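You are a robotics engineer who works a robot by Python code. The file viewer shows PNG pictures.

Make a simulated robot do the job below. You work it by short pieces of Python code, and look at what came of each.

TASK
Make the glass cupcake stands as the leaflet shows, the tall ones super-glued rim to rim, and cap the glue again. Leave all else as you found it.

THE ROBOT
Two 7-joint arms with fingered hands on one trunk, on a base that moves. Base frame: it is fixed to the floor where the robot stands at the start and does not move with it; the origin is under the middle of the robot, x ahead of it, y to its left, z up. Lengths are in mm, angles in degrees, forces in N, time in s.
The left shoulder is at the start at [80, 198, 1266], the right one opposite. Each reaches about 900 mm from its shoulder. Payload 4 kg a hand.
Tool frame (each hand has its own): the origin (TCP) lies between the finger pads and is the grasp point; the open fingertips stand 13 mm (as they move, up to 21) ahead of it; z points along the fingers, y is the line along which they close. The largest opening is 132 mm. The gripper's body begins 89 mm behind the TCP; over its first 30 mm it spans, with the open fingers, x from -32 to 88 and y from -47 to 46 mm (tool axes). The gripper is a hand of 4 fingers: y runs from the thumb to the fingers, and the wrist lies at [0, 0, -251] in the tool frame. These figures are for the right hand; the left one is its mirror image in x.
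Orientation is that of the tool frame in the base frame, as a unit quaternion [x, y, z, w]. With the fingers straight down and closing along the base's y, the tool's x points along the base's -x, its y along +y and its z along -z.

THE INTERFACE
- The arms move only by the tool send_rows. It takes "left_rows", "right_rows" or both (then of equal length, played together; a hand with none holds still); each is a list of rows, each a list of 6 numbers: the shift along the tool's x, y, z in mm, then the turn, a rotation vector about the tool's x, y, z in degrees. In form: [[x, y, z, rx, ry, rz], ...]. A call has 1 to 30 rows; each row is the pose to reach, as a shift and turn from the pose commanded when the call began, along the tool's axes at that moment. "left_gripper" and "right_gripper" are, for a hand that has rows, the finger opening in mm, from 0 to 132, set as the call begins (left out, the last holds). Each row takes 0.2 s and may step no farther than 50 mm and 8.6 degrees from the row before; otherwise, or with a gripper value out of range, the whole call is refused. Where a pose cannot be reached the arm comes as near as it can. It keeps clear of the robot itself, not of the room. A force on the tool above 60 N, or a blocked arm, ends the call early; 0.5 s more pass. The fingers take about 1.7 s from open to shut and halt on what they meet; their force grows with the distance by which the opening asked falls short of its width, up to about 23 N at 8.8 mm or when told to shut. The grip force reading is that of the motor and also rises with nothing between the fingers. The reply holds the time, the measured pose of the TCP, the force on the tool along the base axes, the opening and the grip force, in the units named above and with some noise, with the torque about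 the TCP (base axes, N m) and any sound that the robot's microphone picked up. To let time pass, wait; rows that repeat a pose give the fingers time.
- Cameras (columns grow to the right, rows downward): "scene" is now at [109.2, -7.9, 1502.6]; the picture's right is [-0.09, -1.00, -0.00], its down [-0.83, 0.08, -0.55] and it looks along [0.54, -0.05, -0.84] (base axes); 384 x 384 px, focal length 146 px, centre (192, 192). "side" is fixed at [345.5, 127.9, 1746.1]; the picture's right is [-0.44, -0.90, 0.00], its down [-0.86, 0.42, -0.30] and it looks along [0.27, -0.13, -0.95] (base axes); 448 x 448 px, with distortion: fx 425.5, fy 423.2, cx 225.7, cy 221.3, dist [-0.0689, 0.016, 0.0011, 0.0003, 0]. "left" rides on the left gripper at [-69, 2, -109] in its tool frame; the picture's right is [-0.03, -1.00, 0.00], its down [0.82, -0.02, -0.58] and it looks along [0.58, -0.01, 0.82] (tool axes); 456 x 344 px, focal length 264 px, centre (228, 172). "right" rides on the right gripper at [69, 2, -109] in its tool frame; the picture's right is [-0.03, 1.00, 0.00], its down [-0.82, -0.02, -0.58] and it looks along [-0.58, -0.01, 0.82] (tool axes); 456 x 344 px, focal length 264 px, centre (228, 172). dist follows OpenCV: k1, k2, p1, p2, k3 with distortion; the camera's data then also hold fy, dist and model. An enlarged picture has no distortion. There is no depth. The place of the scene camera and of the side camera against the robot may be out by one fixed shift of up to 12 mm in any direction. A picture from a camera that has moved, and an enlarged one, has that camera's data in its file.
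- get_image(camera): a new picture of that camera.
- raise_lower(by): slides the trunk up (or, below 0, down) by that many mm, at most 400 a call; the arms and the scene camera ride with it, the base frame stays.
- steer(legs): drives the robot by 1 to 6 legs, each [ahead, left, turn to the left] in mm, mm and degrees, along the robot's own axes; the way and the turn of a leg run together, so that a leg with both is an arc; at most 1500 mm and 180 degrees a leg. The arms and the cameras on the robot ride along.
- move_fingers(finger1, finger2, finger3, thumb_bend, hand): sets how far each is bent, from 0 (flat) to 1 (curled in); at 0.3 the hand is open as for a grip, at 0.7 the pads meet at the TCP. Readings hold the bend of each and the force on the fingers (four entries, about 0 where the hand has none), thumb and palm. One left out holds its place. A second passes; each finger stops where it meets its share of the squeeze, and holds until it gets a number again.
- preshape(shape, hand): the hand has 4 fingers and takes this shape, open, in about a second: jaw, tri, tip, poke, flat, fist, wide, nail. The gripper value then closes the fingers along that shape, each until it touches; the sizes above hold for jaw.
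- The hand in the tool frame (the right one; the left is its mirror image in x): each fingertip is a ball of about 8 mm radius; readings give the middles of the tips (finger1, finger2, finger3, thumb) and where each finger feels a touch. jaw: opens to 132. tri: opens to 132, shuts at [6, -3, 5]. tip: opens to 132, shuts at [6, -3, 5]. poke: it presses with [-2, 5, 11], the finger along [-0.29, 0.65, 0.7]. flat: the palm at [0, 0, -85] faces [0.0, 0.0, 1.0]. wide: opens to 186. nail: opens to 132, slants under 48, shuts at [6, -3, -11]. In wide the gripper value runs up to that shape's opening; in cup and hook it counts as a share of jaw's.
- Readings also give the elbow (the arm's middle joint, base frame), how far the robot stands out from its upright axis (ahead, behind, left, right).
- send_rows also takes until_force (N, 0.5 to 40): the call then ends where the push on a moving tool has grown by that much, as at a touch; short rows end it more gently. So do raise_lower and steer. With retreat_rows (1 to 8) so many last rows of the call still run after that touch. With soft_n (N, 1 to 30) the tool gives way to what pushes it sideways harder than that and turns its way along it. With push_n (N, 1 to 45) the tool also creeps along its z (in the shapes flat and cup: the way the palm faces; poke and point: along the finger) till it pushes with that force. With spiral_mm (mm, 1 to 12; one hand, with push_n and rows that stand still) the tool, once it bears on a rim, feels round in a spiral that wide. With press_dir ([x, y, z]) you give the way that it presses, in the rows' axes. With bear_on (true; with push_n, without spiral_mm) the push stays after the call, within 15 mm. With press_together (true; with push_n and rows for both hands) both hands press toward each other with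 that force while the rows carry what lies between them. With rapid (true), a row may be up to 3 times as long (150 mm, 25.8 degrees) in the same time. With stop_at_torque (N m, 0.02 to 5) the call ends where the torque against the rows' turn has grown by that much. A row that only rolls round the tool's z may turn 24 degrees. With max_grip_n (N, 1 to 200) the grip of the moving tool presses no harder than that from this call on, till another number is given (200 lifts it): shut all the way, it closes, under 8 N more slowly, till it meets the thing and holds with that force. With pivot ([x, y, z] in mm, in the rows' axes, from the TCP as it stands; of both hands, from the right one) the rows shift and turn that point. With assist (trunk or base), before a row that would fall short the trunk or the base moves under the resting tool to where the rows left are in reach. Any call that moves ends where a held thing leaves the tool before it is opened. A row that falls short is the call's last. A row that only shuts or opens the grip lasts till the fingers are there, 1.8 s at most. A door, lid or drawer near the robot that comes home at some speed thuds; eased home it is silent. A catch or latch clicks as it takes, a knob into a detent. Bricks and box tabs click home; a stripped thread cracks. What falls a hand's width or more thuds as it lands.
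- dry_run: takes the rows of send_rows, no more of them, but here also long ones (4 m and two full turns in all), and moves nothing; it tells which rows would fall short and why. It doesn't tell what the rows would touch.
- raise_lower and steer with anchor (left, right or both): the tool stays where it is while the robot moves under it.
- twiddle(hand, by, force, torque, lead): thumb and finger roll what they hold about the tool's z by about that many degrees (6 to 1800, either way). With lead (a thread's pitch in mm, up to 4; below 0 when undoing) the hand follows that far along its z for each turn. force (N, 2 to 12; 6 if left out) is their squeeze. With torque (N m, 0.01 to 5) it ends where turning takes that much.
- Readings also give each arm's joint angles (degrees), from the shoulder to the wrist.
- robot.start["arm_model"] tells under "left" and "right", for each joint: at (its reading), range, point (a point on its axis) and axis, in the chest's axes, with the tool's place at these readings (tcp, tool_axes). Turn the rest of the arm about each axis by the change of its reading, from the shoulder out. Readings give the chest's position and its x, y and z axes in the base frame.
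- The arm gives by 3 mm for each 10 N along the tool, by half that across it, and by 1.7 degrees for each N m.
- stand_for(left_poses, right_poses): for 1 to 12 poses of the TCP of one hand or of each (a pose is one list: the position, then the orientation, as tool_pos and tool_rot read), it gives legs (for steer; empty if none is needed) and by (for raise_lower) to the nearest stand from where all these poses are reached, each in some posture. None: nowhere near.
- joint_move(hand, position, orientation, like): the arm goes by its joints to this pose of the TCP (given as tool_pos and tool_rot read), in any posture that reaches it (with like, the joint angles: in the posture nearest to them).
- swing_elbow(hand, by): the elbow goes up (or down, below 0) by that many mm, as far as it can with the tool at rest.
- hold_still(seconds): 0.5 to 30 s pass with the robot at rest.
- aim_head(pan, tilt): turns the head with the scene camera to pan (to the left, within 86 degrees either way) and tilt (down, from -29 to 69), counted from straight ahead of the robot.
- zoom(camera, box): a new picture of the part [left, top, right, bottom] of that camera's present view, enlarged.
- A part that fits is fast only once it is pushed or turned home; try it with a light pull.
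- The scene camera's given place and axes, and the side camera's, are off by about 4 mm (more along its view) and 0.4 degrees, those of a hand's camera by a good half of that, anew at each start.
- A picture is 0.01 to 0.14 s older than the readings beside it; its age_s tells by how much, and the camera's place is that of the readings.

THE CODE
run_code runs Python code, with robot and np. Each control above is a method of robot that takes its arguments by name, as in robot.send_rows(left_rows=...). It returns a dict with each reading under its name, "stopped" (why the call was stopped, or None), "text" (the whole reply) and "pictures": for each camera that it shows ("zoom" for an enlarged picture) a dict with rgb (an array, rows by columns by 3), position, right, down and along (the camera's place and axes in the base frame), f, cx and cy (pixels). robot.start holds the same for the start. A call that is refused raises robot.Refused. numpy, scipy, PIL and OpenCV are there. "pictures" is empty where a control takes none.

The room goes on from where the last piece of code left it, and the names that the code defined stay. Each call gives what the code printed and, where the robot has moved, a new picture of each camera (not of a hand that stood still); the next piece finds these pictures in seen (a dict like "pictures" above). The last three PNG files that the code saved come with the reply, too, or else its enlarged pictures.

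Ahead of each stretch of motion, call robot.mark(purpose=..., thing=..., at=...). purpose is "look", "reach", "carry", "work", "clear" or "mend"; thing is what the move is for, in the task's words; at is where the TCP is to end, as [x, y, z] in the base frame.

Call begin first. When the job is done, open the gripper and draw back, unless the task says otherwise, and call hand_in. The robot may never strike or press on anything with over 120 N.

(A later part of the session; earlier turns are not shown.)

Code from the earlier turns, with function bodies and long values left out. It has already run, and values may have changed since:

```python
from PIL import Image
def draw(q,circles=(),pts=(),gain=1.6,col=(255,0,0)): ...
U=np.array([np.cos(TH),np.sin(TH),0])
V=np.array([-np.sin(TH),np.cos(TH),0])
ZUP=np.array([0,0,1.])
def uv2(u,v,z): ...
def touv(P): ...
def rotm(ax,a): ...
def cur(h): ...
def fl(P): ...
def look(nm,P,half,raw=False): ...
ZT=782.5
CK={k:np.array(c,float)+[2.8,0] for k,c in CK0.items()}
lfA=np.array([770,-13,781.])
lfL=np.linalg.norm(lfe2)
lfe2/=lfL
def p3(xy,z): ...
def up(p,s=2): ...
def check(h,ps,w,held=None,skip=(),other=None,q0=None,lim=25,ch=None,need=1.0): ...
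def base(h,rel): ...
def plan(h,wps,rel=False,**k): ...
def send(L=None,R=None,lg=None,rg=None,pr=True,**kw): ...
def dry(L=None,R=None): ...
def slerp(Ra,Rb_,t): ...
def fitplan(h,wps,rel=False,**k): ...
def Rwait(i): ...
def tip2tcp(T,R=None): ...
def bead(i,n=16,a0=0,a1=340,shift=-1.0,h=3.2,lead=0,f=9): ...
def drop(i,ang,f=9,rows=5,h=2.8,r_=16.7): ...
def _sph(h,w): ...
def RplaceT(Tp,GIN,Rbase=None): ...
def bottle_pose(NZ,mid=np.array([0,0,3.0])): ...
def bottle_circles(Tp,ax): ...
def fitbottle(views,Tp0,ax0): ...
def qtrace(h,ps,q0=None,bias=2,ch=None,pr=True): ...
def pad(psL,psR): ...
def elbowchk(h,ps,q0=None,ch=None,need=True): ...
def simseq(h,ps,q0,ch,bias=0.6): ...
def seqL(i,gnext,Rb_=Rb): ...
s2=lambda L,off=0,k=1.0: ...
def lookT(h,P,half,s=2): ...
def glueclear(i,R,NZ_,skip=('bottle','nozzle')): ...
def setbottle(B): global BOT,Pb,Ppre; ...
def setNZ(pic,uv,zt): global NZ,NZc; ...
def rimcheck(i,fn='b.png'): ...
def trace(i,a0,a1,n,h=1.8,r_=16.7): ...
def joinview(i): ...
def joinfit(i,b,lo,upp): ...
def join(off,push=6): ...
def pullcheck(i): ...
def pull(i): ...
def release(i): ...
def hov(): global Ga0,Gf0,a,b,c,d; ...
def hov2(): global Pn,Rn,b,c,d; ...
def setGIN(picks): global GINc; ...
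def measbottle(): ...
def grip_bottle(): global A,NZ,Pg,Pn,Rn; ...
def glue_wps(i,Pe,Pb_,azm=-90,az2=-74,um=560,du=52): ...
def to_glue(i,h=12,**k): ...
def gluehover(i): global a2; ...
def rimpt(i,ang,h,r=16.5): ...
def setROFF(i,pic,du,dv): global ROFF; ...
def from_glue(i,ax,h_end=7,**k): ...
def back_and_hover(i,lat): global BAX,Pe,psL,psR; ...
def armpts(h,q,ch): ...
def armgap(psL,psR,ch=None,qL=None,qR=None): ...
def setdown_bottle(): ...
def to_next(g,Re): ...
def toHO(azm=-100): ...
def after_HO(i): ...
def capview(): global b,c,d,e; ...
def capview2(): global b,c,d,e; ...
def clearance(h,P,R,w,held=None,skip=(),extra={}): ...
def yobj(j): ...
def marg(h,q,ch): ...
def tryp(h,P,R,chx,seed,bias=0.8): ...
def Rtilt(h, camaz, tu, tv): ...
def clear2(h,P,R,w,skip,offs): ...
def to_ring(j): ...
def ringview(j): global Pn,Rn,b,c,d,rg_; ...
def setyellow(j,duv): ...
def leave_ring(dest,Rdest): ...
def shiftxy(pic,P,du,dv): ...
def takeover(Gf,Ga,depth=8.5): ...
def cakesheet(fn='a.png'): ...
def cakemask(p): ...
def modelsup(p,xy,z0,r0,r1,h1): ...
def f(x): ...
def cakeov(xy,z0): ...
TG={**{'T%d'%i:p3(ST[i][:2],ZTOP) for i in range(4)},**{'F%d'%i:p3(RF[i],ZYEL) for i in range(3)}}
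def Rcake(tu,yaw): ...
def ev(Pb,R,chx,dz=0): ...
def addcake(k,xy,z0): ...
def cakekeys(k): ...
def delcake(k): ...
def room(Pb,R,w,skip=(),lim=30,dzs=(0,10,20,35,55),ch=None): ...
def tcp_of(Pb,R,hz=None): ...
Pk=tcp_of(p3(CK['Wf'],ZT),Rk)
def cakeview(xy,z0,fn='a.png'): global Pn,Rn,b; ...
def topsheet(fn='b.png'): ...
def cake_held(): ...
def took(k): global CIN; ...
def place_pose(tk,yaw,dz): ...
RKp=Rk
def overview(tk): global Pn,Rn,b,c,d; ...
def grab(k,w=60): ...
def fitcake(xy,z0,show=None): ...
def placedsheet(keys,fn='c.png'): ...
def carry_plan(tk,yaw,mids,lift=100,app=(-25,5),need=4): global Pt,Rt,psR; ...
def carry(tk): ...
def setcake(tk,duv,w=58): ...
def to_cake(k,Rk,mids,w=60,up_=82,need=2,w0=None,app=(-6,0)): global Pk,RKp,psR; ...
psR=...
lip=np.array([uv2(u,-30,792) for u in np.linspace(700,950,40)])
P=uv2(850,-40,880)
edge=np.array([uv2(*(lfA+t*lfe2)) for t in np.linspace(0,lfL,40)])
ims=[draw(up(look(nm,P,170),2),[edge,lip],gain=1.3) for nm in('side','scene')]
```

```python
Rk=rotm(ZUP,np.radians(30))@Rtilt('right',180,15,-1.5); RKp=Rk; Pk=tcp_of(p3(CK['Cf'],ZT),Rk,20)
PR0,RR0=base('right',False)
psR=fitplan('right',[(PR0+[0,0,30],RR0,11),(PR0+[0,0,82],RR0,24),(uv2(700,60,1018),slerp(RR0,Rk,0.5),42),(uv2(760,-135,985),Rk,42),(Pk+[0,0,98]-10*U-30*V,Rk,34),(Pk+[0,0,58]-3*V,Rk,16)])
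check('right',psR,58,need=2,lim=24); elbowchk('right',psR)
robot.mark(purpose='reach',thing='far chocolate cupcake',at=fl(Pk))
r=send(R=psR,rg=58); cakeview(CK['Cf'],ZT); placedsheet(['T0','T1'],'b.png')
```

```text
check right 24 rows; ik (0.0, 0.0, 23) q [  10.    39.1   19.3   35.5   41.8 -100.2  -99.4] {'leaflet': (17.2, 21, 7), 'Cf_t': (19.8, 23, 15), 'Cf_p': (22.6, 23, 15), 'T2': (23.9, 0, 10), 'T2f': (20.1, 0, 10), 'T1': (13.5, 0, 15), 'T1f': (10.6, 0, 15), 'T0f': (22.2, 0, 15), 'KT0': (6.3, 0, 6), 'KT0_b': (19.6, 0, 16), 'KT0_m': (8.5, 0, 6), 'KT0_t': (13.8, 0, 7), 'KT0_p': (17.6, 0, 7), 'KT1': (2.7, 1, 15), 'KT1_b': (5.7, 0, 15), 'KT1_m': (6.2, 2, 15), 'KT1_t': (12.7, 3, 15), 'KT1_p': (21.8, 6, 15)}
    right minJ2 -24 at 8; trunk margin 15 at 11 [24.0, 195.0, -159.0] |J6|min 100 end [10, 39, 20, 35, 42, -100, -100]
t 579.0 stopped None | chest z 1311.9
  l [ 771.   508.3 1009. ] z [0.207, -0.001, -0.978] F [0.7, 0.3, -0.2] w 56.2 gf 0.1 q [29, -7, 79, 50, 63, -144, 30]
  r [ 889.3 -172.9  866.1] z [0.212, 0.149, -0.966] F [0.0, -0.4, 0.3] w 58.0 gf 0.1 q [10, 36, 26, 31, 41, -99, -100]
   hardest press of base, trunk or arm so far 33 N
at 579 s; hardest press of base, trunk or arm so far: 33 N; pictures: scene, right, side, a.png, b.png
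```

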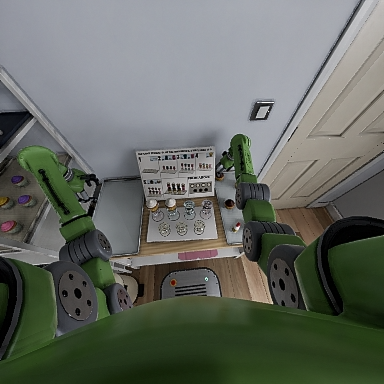

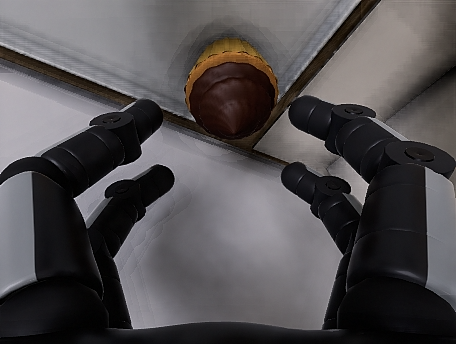

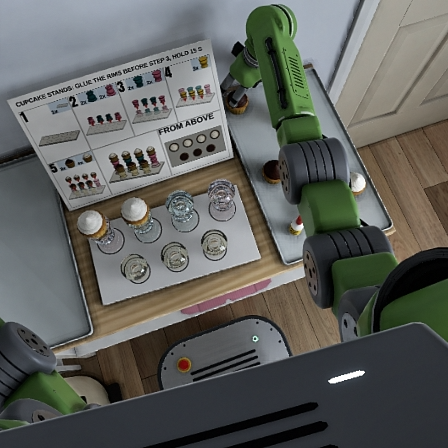

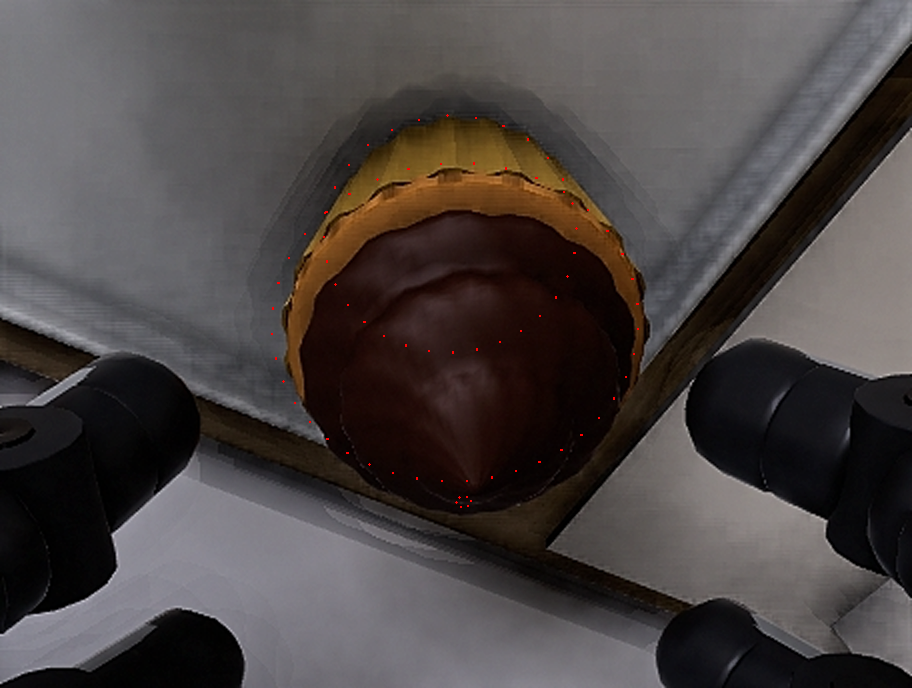

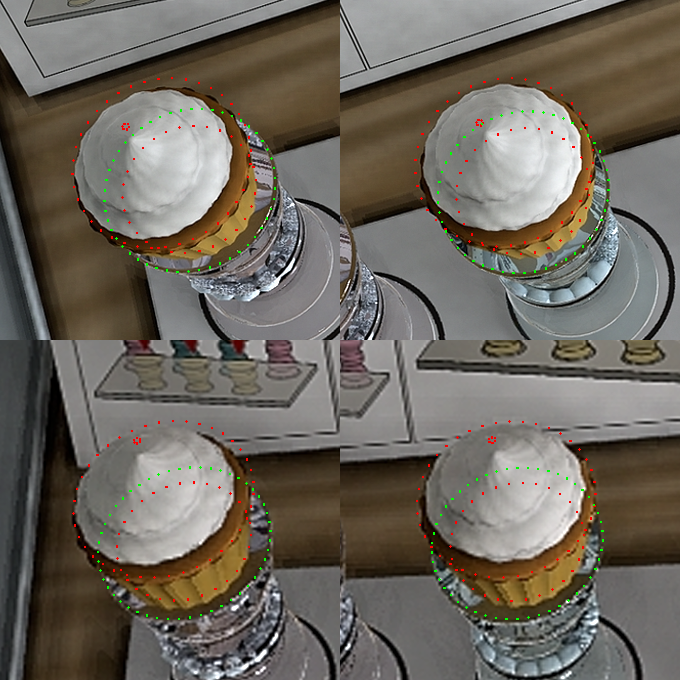

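```python
off=cur('right')[0]-base('right',False)[0]; print(off)
psR=plan('right',[(Pk+[0,0,36],Rk,14),(Pk-0.4*off,Rk,14)]); check('right',psR,62,need=2)
grab('Cf',62)
```

```text
[ 1.3 -1.3  0.8]
 check right 7 rows; ik (0.0, 0.0, 6) q [   9.6   43.8    9.6   30.4   36.6  -87.1 -106.4] {'table': (6.0, 6, 10), 'lips': (5.3, 6, 15), 'wall': (23.6, 1, 1), 'leaflet': (18.8, 0, 17), 'Cf': (4.0, 6, 0), 'Cf_t': (14.5, 3, 0), 'Cf_p': (23.6, 1, 5), 'Cf_b': (7.2, 5, 10), 'Cf_m': (7.7, 4, 0)}
t 580.9 stopped None | chest z 1311.9
  l [ 771.   508.3 1009. ] z [0.207, -0.001, -0.978] F [0.1, 0.5, 0.1] w 56.2 gf 0.0 q [29, -7, 79, 50, 63, -144, 30]
  r [ 887.6 -167.9  805.5] z [0.212, 0.149, -0.966] F [-0.4, -0.5, -0.4] w 61.5 gf 0.0 q [9, 43, 14, 26, 36, -86, -107]
   hardest press of base, trunk or arm so far 33 N
err [-0.8  0.7 -1.8]
t 582.8 stopped None | chest z 1311.9
  l [ 771.1  508.2 1009. ] z [0.207, -0.001, -0.978] F [0.9, 0.2, 0.1] w 56.2 gf 0.1 q [29, -7, 79, 50, 63, -144, 30]
  r [ 887.6 -167.9  805.3] z [0.212, 0.149, -0.966] F [0.9, 1.4, -0.2] w 36.1 gf 3.0 q [9, 43, 14, 26, 36, -86, -107]
   left_mean force [-0.03, -0.16, -0.04]
   right_mean force [0.19, -0.23, 0.06]
   right_touch [[15.8, 20.4, 4.0], [-15.3, 19.8, 2.4], [-14.7, -21.1, 2.2], [15.1, -21.2, 5.3]]
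   hardest press of base, trunk or arm so far 33 N
   tips [[17.9, 26.3, 5.2], [-17.8, 24.9, 5.0], [-17.6, -26.0, 5.1], [19.4, -26.7, 5.3]] ff [3.2, 2.6, 2.8, 0.1, 2.9, 0.0]
 CIN [ 5.  -0.8 22.2] by cameras [ 4.3 -1.4 22.4] h 17.694757374310257
at 583 s; hardest press of base, trunk or arm so far: 33 N; pictures: scene, right, side, a.png
```

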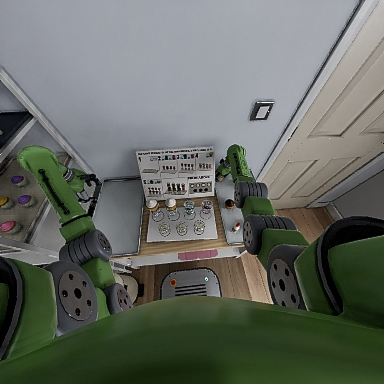

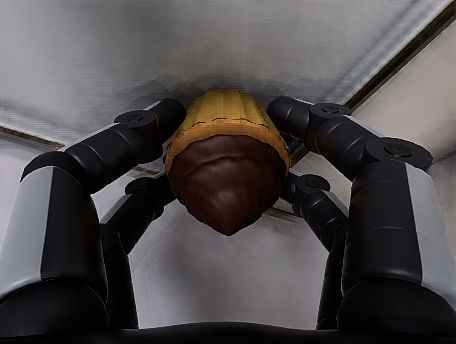

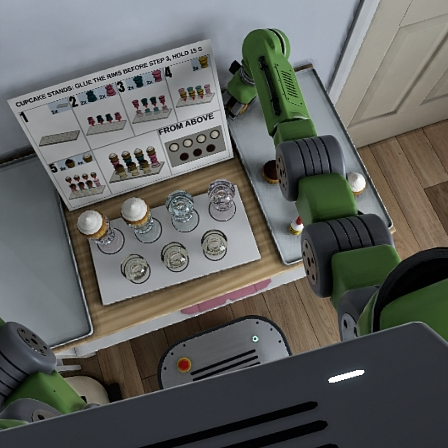

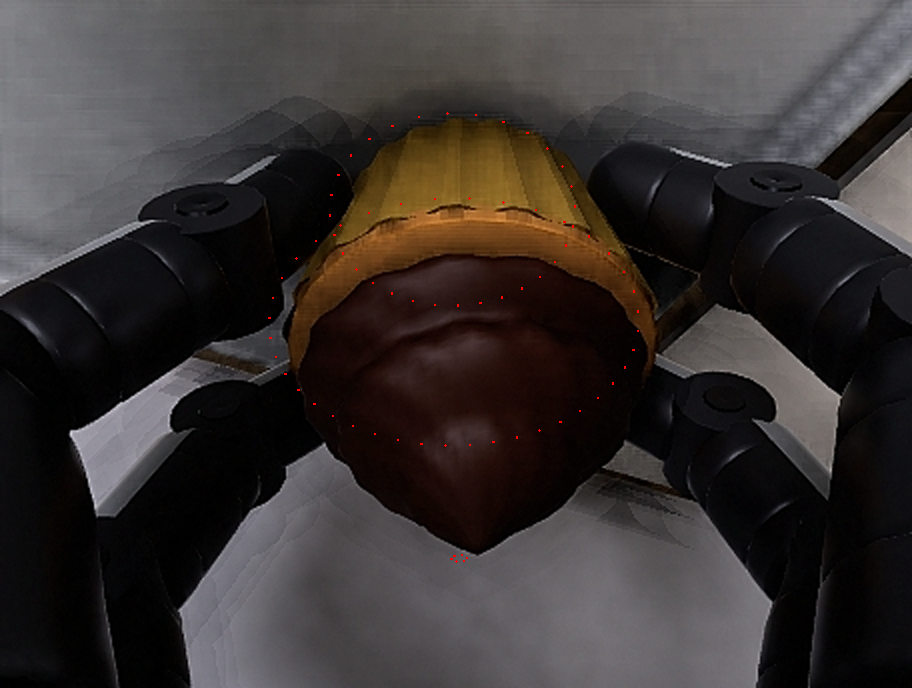

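```python
PR0,RR0=base('right',False); Pt,Rt=place_pose('F0',-22,9)
psR=fitplan('right',[(PR0+[0,0,20],RR0,8),(PR0+[0,0,95]-12*U-26*V,RR0,24),(uv2(755,-135,965),RR0,36),(uv2(655,10,968),slerp(RR0,Rt,0.5),38),(uv2(578,170,955),Rt,38),(Pt+[0,0,42]-18*V-4*U,Rt,32),(Pt+[0,0,16],Rt,16),(Pt,Rt,10)])
check('right',psR[1:],38,held=cake_held(),need=None,lim=32); Q,m=elbowchk('right',psR,need=False); print(np.round(m)); armgap([cur('left')],psR); t=dry(R=psR)
```

```text
check right 28 rows; ik (0.0, 0.0, 27) q [ -52.6  -25.7   65.7   70.6   32.6 -122.3   -5.7] {'table': (9.3, 0, 29), 'lips': (14.8, 0, 35), 'wall': (28.6, 0, 1), 'leaflet': (22.5, 4, 7), 'T3': (25.6, 16, 30), 'T3f': (24.4, 17, 31), 'T2': (23.6, 18, 33), 'T2f': (21.7, 18, 33), 'T1f': (29.9, 26, 1), 'F1f': (30.0, 27, 10), 'F0': (9.5, 27, 27), 'F0f': (9.0, 27, 27), 'KT1': (27.1, 21, 45), 'KT1_m': (30.8, 21, 45)}
    right minJ2 -52 at 19; trunk margin -18 at 15 [-31.0, 195.0, -128.0] |J6|min 86 end [-53, -31, 76, 61, 29, -116, -8]
[136. 135. 132. 129. 126. 124. 117. 103.  85.  67.  47.  26.   6.  -9. -17. -18. -10.   4.  23.  44.  63.  77.  85.  89.  90.  89.  88.  87.  87.]
    arm gap 74 at row 27 (np.int64(9), np.int64(19))
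 dry: every row is in reach
at 583 s; hardest press of base, trunk or arm so far: 33 N; pictures: scene, side
```

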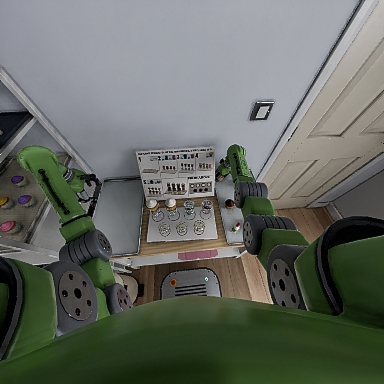

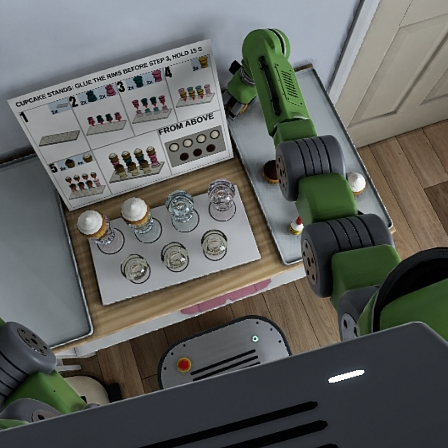

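```python
for yaw,m1,m2 in((-22,(715,30,975),(600,160,975)),(-30,(715,40,975),(600,165,975)),(-30,(730,50,985),(610,170,990))):
    Pt,Rt=place_pose('F0',yaw,9)
    psR=fitplan('right',[(PR0+[0,0,20],RR0,8),(PR0+[0,0,95]-12*U-26*V,RR0,24),(uv2(770,-125,968),slerp(RR0,Rt,0.5),36),(uv2(*m1),Rt,38),(uv2(*m2),Rt,38),(Pt+[0,0,48]-18*V-4*U,Rt,32),(Pt+[0,0,16],Rt,16),(Pt,Rt,10)])
    check('right',psR[1:],38,held=cake_held(),need=None,lim=32); Q,m=elbowchk('right',psR,need=False); armgap([cur('left')],psR)
```

```text
check right 28 rows; ik (0.0, 0.0, 27) q [ -52.6  -25.8   65.7   70.6   32.6 -122.3   -5.7] {'table': (9.3, 0, 29), 'lips': (14.9, 0, 35), 'wall': (28.6, 0, 1), 'leaflet': (22.5, 4, 7), 'T1f': (29.9, 26, 1), 'F1f': (30.0, 27, 10), 'F0': (9.5, 27, 27), 'F0f': (9.0, 27, 27), 'KT1': (21.0, 20, 5), 'KT1_b': (28.4, 20, 33), 'KT1_m': (21.4, 19, 5), 'KT1_t': (26.6, 19, 5)}
    right minJ2 -46 at 19; trunk margin 10 at 14 [8.0, 200.0, -152.0] |J6|min 86 end [-53, -31, 75, 62, 30, -117, -8]
    arm gap 74 at row 27 (np.int64(9), np.int64(19))
 check right 28 rows; ik (0.0, 0.0, 27) q [ -53.6  -24.9   66.8   68.    31.6 -123.6    3.7] {'table': (9.3, 0, 29), 'lips': (14.9, 0, 35), 'wall': (28.6, 0, 1), 'leaflet': (22.5, 4, 7), 'T1f': (31.0, 21, 33), 'F0': (9.5, 27, 27), 'F0f': (9.0, 27, 27), 'KT1': (16.6, 20, 5), 'KT1_b': (27.5, 20, 34), 'KT1_m': (18.1, 19, 5), 'KT1_t': (22.8, 19, 5), 'KT1_p': (31.3, 19, 6)}
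    right minJ2 -46 at 19; trunk margin 12 at 13 [19.0, 195.0, -157.0] |J6|min 86 end [-54, -30, 77, 59, 29, -118, 1]
    arm gap 65 at row 27 (np.int64(9), np.int64(19))
 check right 28 rows; ik (0.0, 0.0, 27) q [ -53.6  -25.    67.    67.8   31.6 -123.5    3.7] {'table': (9.5, 0, 29), 'lips': (14.9, 0, 35), 'wall': (28.6, 0, 1), 'leaflet': (22.5, 4, 7), 'T1f': (29.9, 21, 33), 'F0': (9.5, 27, 27), 'F0f': (9.0, 27, 27), 'KT1': (15.9, 20, 5), 'KT1_b': (24.6, 20, 34), 'KT1_m': (14.8, 20, 5), 'KT1_t': (16.5, 19, 5), 'KT1_p': (24.0, 19, 5)}
    right minJ2 -43 at 20; trunk margin 18 at 13 [26.0, 196.0, -159.0] |J6|min 86 end [-54, -30, 77, 59, 29, -118, 1]
    arm gap 65 at row 27 (np.int64(9), np.int64(19))
at 583 s; hardest press of base, trunk or arm so far: 33 N; pictures: none, as the robot has not moved
```

```python
Pt,Rt=place_pose('F0',-22,9)
psR=fitplan('right',[(PR0+[0,0,20],RR0,8),(PR0+[0,0,95]-12*U-26*V,RR0,24),(uv2(770,-125,968),slerp(RR0,Rt,0.5),36),(uv2(715,35,975),Rt,36),(uv2(592,158,975),Rt,34),(Pt+[0,0,48]-18*V-4*U,Rt,32),(Pt+[0,0,16],Rt,16),(Pt,Rt,10)])
check('right',psR[1:],38,held=cake_held(),need=8,lim=32); Q,m=elbowchk('right',psR); print(len(psR))
carry('F0')
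```

```text
check right 29 rows; ik (0.0, 0.0, 28) q [ -52.6  -25.6   65.4   70.8   32.6 -122.4   -5.6] {'table': (9.3, 0, 29), 'lips': (14.9, 0, 35), 'wall': (28.6, 0, 1), 'leaflet': (22.5, 4, 7), 'T1f': (29.9, 27, 1), 'F1f': (30.0, 28, 10), 'F0': (9.5, 28, 27), 'F0f': (9.0, 28, 27), 'KT1': (24.9, 21, 5), 'KT1_m': (27.0, 21, 45)}
    right minJ2 -48 at 20; trunk margin 11 at 14 [12.0, 198.0, -154.0] |J6|min 86 end [-53, -31, 75, 62, 30, -117, -8]
30
t 589.7 stopped None | chest z 1312.9
  l [ 771.3  507.8 1008.5] z [0.207, -0.001, -0.978] F [0.7, -0.1, 0.1] w 56.2 gf 0.2 q [29, -7, 79, 50, 63, -144, 30]
  r [593.2 222.8 884.6] z [0.252, 0.058, -0.966] F [0.8, -0.1, -0.8] w 35.5 gf 3.5 q [-53, -32, 79, 59, 28, -115, -9]
   right_touch [[15.5, 20.8, 4.2], [-16.0, 20.9, 2.5], [-15.0, -20.2, 3.1], [14.8, -20.3, 4.7]]
   hardest press of base, trunk or arm so far 33 N
cake bottom [594.1 222.5 861.8] off uv [-0.4 -1.2  8.5]
at 590 s; hardest press of base, trunk or arm so far: 33 N; pictures: scene, right, side, a.png, b.png
```

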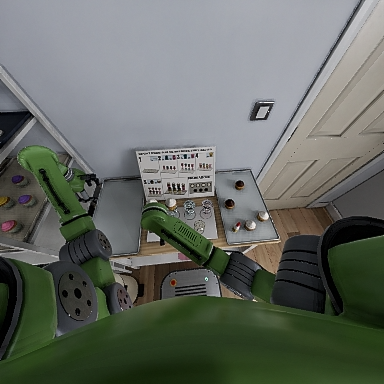

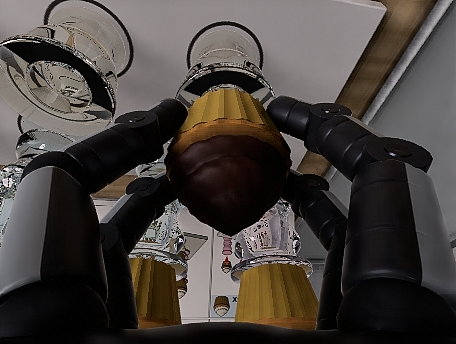

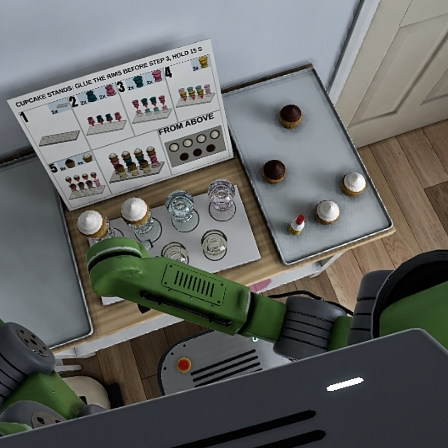

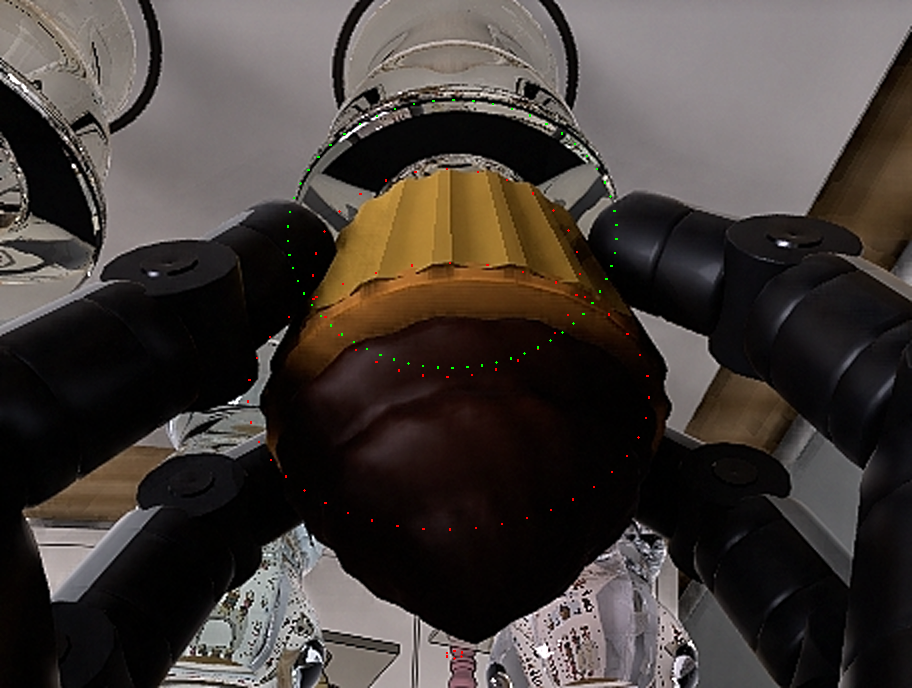

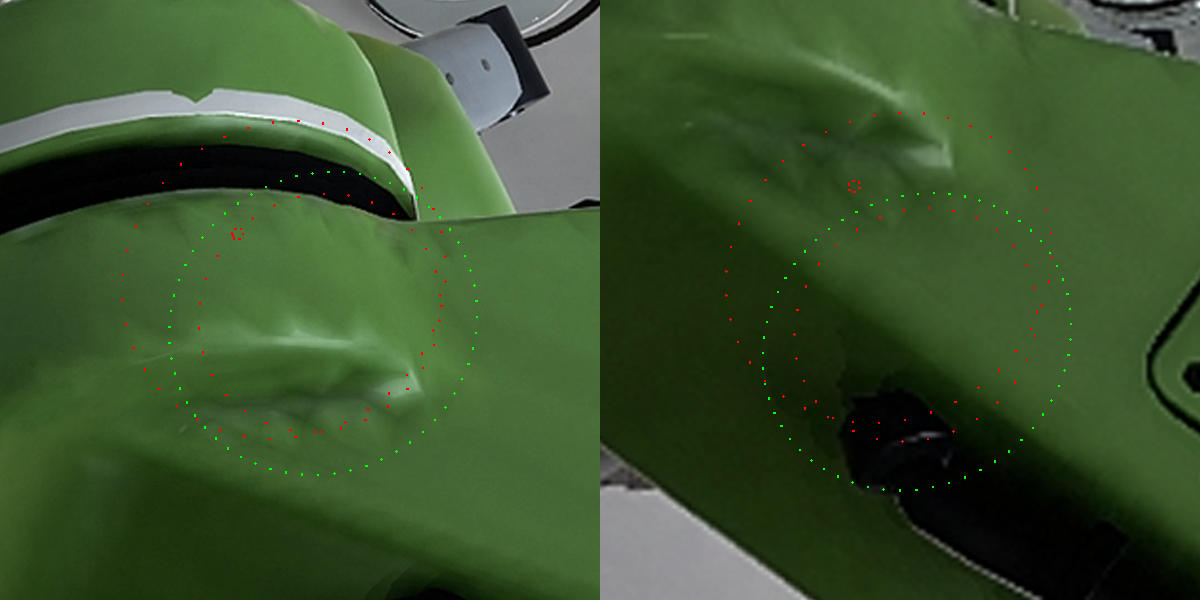

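```python
setcake('F0',(-0.3,0.0),62)
```

```text
t 591.5 stopped stopped in row 6 (right hand): the force on the tool changed by as much as was asked; the commanded pose now lies on the row's line, as far along as the tool got | chest z 1312.9
  l [ 771.3  507.9 1008.4] z [0.207, -0.001, -0.978] F [0.0, -0.9, -1.1] w 56.2 gf 0.0 q [29, -7, 79, 50, 63, -144, 30]
  r [593.5 225.1 874.9] z [0.251, 0.058, -0.966] F [-0.3, 0.7, 0.0] w 36.0 gf 3.7 q [-53, -32, 77, 59, 28, -113, -10]
   right_touch [[16.0, 20.8, 4.2], [-15.4, 20.8, 2.6], [-14.4, -19.7, 3.1], [14.6, -19.7, 4.9]]
   hardest press of base, trunk or arm so far 33 N
   stopped in row 6 (right hand) the force on the tool changed by as much as was asked; the commanded pose now lies on the row's line, as far along as the tool got
bottom off [-0.4  1.1 -1.2]
t 593.0 stopped None | chest z 1312.9
  l [ 771.3  507.8 1008.4] z [0.207, -0.001, -0.978] F [0.1, 0.2, 0.7] w 56.2 gf 0.0 q [29, -7, 79, 50, 63, -144, 30]
  r [593.7 225.  875. ] z [0.252, 0.058, -0.966] F [-0.4, 0.4, 0.0] w 61.1 gf 0.0 q [-53, -32, 77, 59, 28, -113, -10]
   left_mean force [0.1, 0.02, 0.04]
   right_mean force [0.01, 0.38, 0.06]
   hardest press of base, trunk or arm so far 33 N
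   tips [[18.2, 38.8, 5.7], [-18.7, 38.8, 6.4], [-17.7, -39.3, 5.5], [18.3, -38.9, 5.4]] ff [0.0, 0.1, 0.0, 0.1, 0.1, 0.0]
cake bottom [594.6 224.7 852.2] off uv [-0.1  1.  -1.1]
at 593 s; hardest press of base, trunk or arm so far: 33 N; pictures: scene, right, side, a.png, b.png
```

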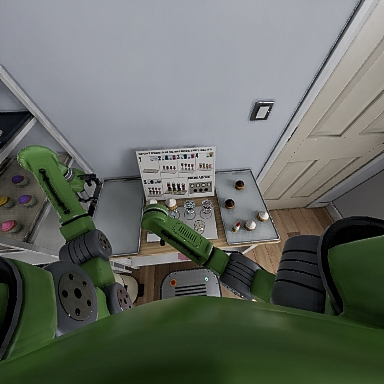

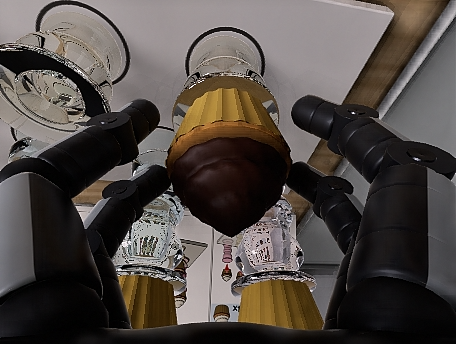

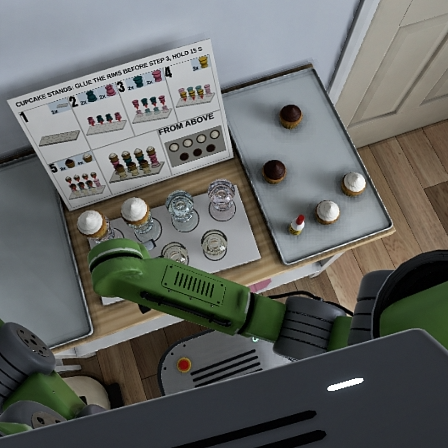

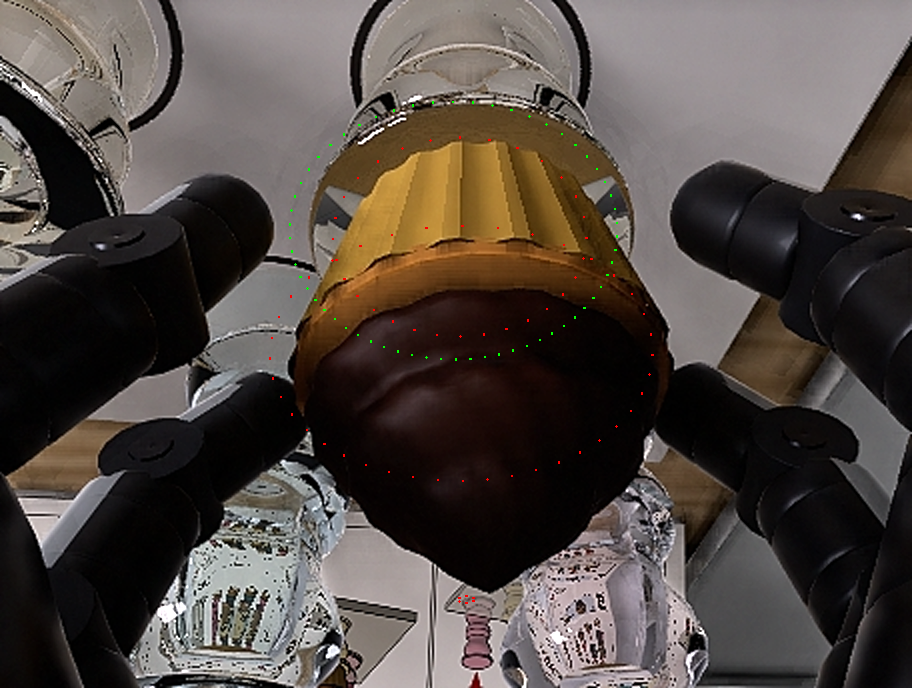

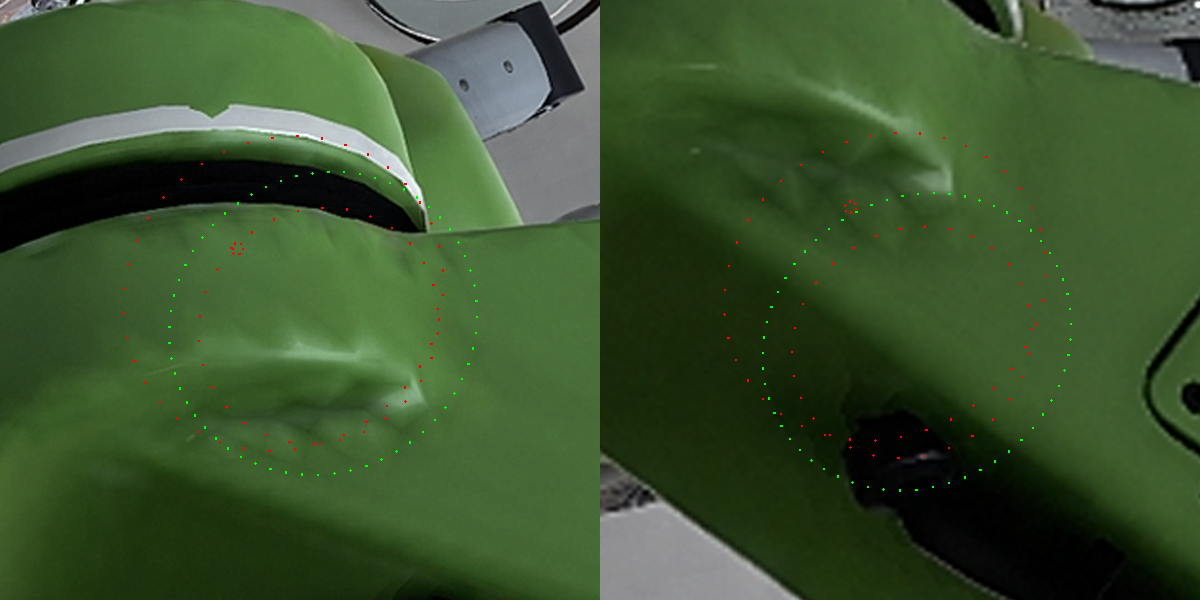

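```python
psR=to_cake('Cm',Rcake(8,-6),[uv2(592,158,972),uv2(712,35,968)],w=65,need=3,app=(-12,12))
armgap([cur('left')],psR); print(len(psR))
grab('Cm',65)
```

```text
right cmd [592.9 223.9 874.9] meas-cmd [0.8 1.1 0.1] rot [-0.09, -0.0, 0.0]
 check right 27 rows; ik (0.0, 0.0, 26) q [  18.3   22.5   30.3   38.4   32.7 -100.3  -71.3] {'table': (8.5, 26, 10), 'Cm': (6.2, 26, 5), 'Cm_t': (15.4, 22, 0), 'Cm_p': (22.9, 21, 0), 'F1': (18.1, 0, 10), 'F1f': (14.6, 0, 10), 'F0': (16.3, 0, 10), 'F0f': (12.9, 0, 10), 'Cm_b': (9.3, 26, 15), 'Cm_m': (9.7, 24, 5), 'KT1': (23.0, 8, 5), 'KT1_m': (20.9, 8, 5), 'KF0': (5.1, 0, 5), 'KF0_b': (8.6, 0, 15), 'KF0_m': (8.6, 1, 5), 'KF0_t': (15.1, 2, 5)}
    right minJ2 -47 at 8; trunk margin 19 at 12 [4.0, 210.0, -150.0] |J6|min 98 end [18, 21, 35, 33, 32, -98, -72]
    arm gap 75 at row 1 (np.int64(9), np.int64(19))
27
t 599.3 stopped None | chest z 1312.8
  l [ 769.9  507.4 1009.5] z [0.207, -0.001, -0.978] F [-0.2, 1.2, 0.3] w 56.2 gf 0.1 q [29, -7, 79, 50, 63, -144, 30]
  r [ 792.3 -270.1  806.3] z [0.136, -0.014, -0.991] F [-0.1, -0.1, 0.0] w 64.4 gf 0.1 q [18, 20, 38, 31, 31, -98, -72]
   hardest press of base, trunk or arm so far 33 N
err [ 0.2 -0.3 -0.2]
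t 601.5 stopped None | chest z 1312.8
  l [ 769.9  507.3 1009.4] z [0.207, -0.001, -0.978] F [0.5, -0.4, 0.4] w 56.2 gf 0.0 q [29, -7, 79, 50, 63, -144, 30]
  r [ 792.3 -270.1  806.1] z [0.136, -0.013, -0.991] F [0.2, -0.3, -0.5] w 35.6 gf 4.2 q [18, 20, 38, 31, 31, -98, -72]
   left_mean force [0.02, -0.03, 0.05]
   right_mean force [-0.07, 0.04, 0.12]
   right_touch [[15.4, 21.7, 4.2], [-14.3, 19.0, 2.9], [-14.1, -20.4, 3.4], [15.4, -22.6, 3.2]]
   hardest press of base, trunk or arm so far 33 N
   tips [[17.9, 27.6, 4.8], [-18.7, 24.7, 4.4], [-17.9, -23.7, 5.2], [19.3, -26.0, 4.5]] ff [3.5, 3.0, 3.0, 0.0, 3.0, 0.0]
 CIN [ 2.7  0.6 23.4] by cameras [ 2.7  0.3 23.4] h 18.899044299196134
at 602 s; hardest press of base, trunk or arm so far: 33 N; pictures: scene, right, side, a.png
```

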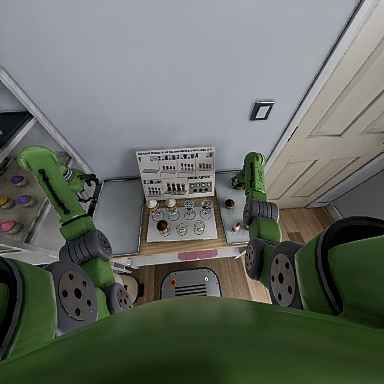

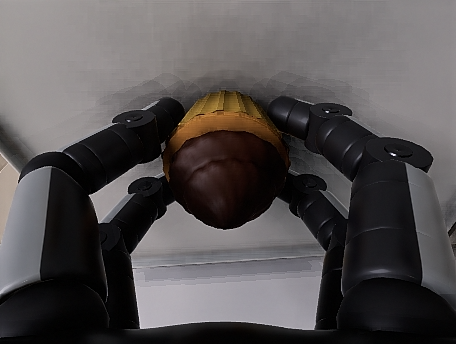

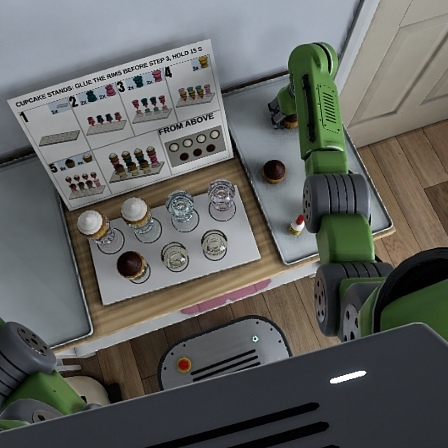

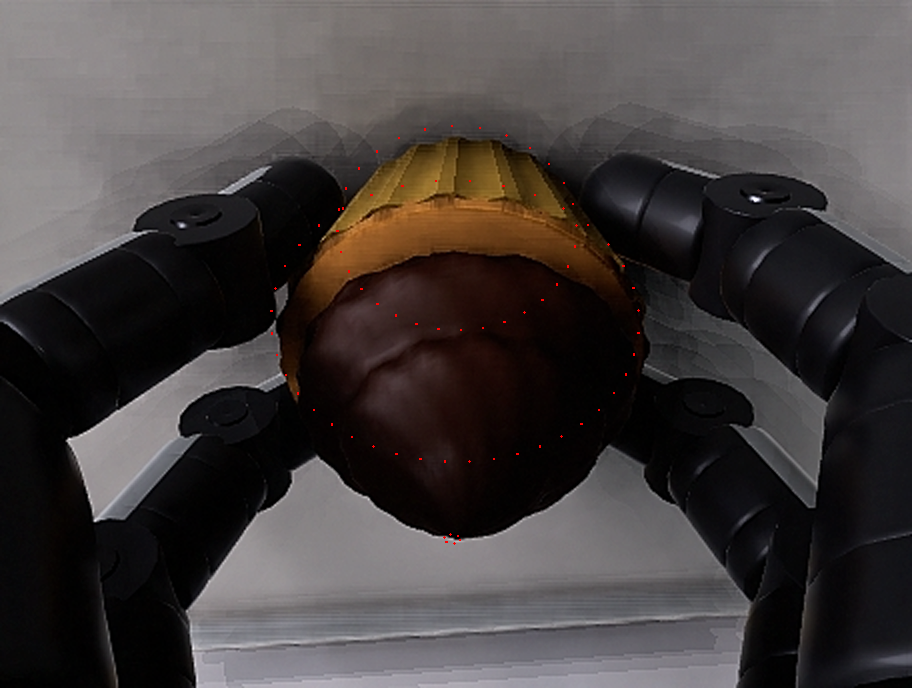

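```python
carry_plan('F1',6,[uv2(745,-60,965),uv2(690,65,970),uv2(585,150,960)],app=(-10,0),need=None)
armgap([cur('left')],psR); print(len(psR)); placedsheet(['T0','T1','F0'],'b.png')
```

```text
check right 23 rows; ik (0.0, 0.0, 22) q [ -40.9  -38.    73.9   73.9   42.1 -130.6   -3.1] {'table': (8.9, 0, 27), 'T2': (22.0, 16, 33), 'T2f': (20.0, 16, 33), 'F1': (9.5, 22, 27), 'F1f': (9.0, 22, 27), 'KF0': (17.7, 22, 6), 'KF0_m': (17.2, 22, 6), 'KF0_t': (22.9, 22, 6)}
    right minJ2 -48 at 18; trunk margin 15 at 12 [11.0, 202.0, -154.0] |J6|min 98 end [-41, -43, 83, 66, 38, -125, -7]
release: check right 5 rows; ik (0.0, 0.0, 4) q [ -40.9  -42.3   86.8   69.5   47.1 -138.     1.7] {'F1': (13.7, 0, 15), 'F1f': (10.6, 0, 15), 'KF0': (5.7, 0, 6), 'KF0_m': (8.5, 0, 6), 'KF0_t': (13.1, 0, 7)}
    arm gap 152 at row 23 (np.int64(8), np.int64(19))
24
at 602 s; hardest press of base, trunk or arm so far: 33 N; pictures: b.png
```

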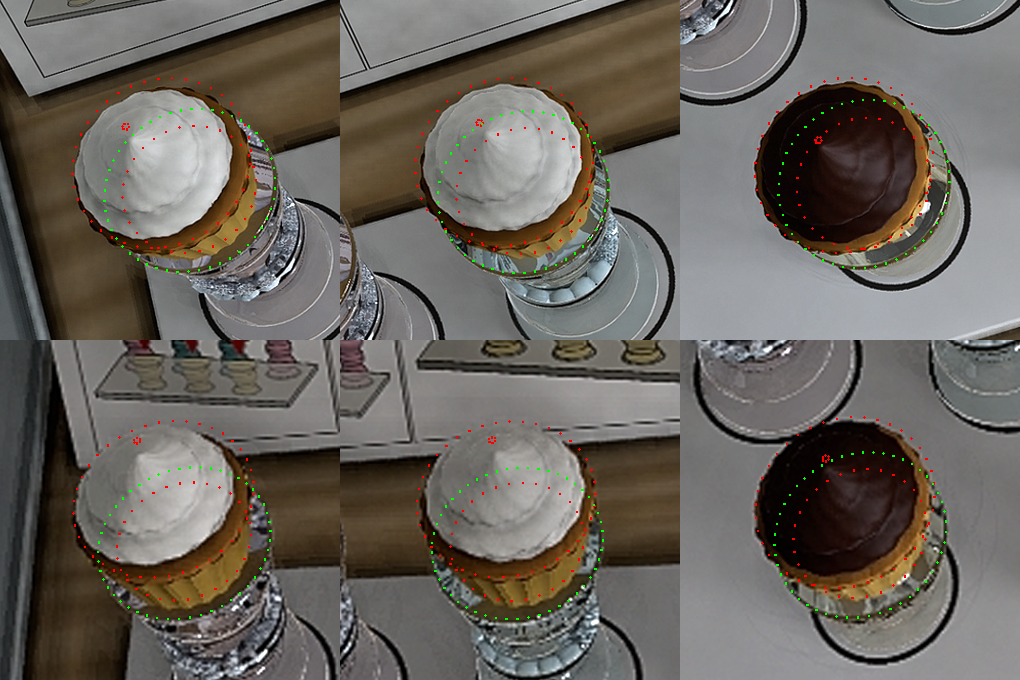

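```python
carry('F1')
```

```text
t 607.4 stopped None | chest z 1311.5
  l [ 770.1  509.5 1008.5] z [0.207, -0.001, -0.978] F [0.8, -0.7, 0.2] w 56.2 gf 0.1 q [29, -7, 79, 50, 63, -144, 30]
  r [582.4 135.4 885.5] z [0.134, -0.001, -0.991] F [0.7, -0.1, -0.5] w 35.2 gf 5.2 q [-41, -44, 86, 64, 38, -123, -7]
   right_touch [[15.4, 21.0, 4.0], [-14.3, 18.7, 2.9], [-13.4, -20.3, 4.4], [14.7, -22.1, 4.3]]
   hardest press of base, trunk or arm so far 33 N
cake bottom [582.9 136.  861.9] off uv [1.5 0.3 8.6]
at 607 s; hardest press of base, trunk or arm so far: 33 N; pictures: scene, right, side, a.png, b.png
```

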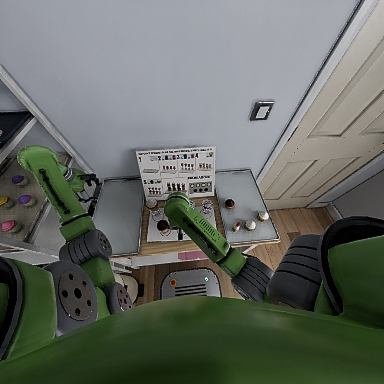

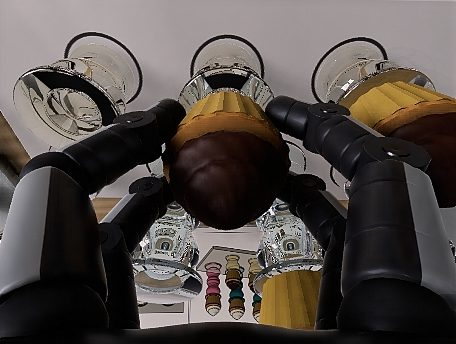

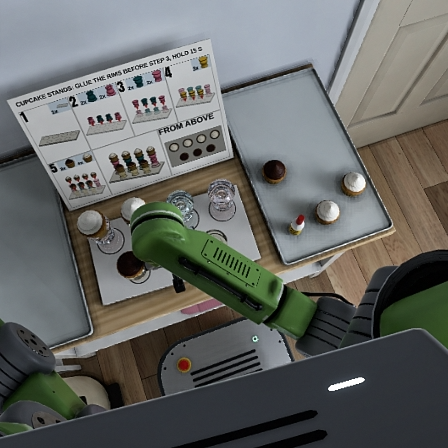

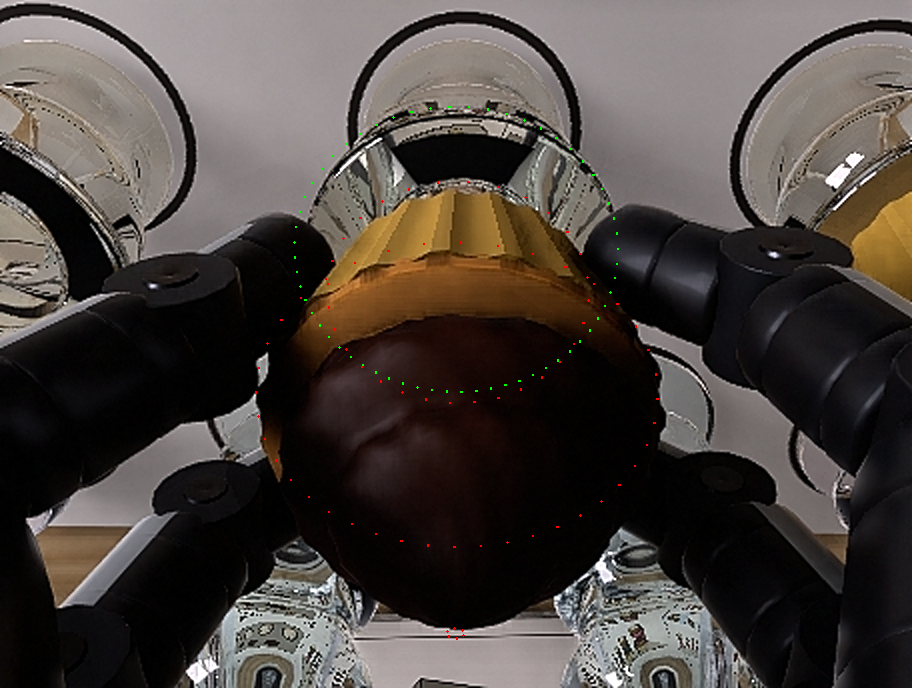

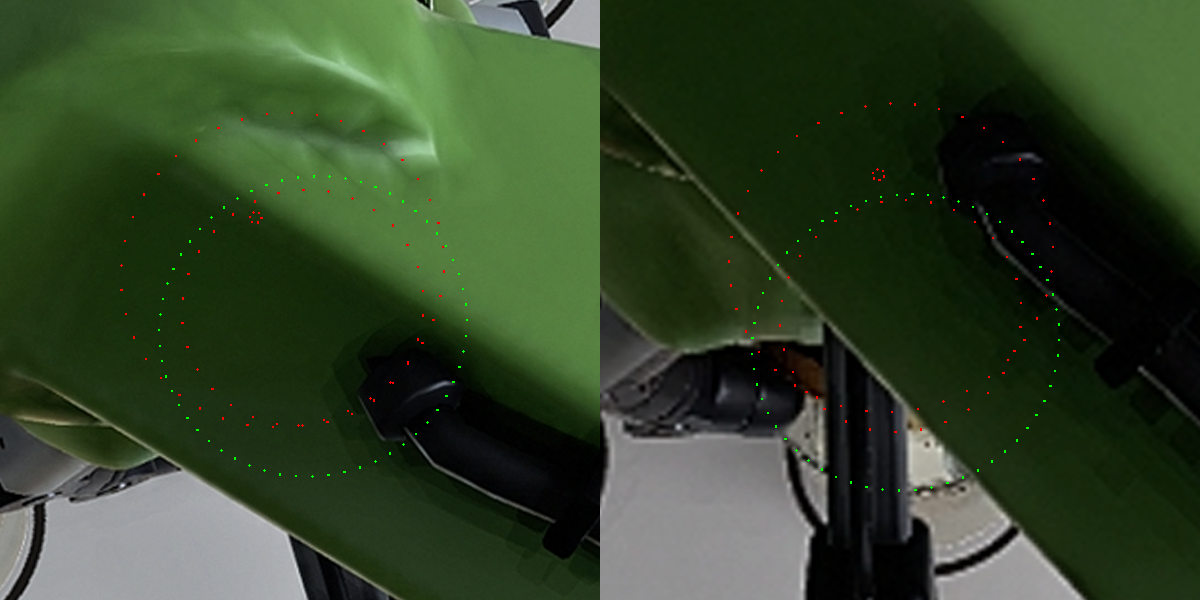

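```python
setcake('F1',(-2.2,-0.3),58)
```

```text
t 609.6 stopped stopped in row 7 (right hand): the force on the tool changed by as much as was asked; the commanded pose now lies on the row's line, as far along as the tool got | chest z 1311.5
  l [ 770.1  509.5 1008.5] z [0.207, -0.001, -0.978] F [-1.2, 0.1, -0.5] w 56.2 gf 0.1 q [29, -7, 79, 50, 63, -144, 30]
  r [579.1 134.1 873. ] z [0.134, -0.001, -0.991] F [-1.0, 0.3, -1.2] w 35.3 gf 4.5 q [-41, -44, 84, 64, 36, -121, -8]
   right_touch [[14.8, 21.1, 4.7], [-15.3, 19.2, 3.9], [-14.4, -20.2, 3.9], [14.2, -21.7, 4.2]]
   hardest press of base, trunk or arm so far 33 N
   stopped in row 7 (right hand) the force on the tool changed by as much as was asked; the commanded pose now lies on the row's line, as far along as the tool got
bottom off [-1.7 -1.3 -3.9]
t 610.9 stopped None | chest z 1311.5
  l [ 770.1  509.5 1008.5] z [0.207, -0.001, -0.978] F [-0.1, -0.9, 0.3] w 56.2 gf 0.0 q [29, -7, 79, 50, 63, -144, 30]
  r [579.1 134.2 873.1] z [0.134, -0.001, -0.991] F [-0.3, -0.4, 0.0] w 57.6 gf 0.1 q [-41, -44, 84, 64, 36, -121, -8]
   left_mean force [-0.16, 0.2, -0.02]
   right_mean force [-0.28, 0.08, -0.26]
   hardest press of base, trunk or arm so far 33 N
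   tips [[18.5, 36.6, 5.4], [-17.9, 36.8, 4.2], [-17.8, -37.0, 6.7], [18.9, -37.5, 4.8]] ff [0.1, 0.0, 0.1, 0.0, 0.0, 0.1]
cake bottom [579.6 134.8 849.5] off uv [-1.7 -1.2 -3.8]
at 611 s; hardest press of base, trunk or arm so far: 33 N; pictures: scene, right, side, a.png, b.png
```

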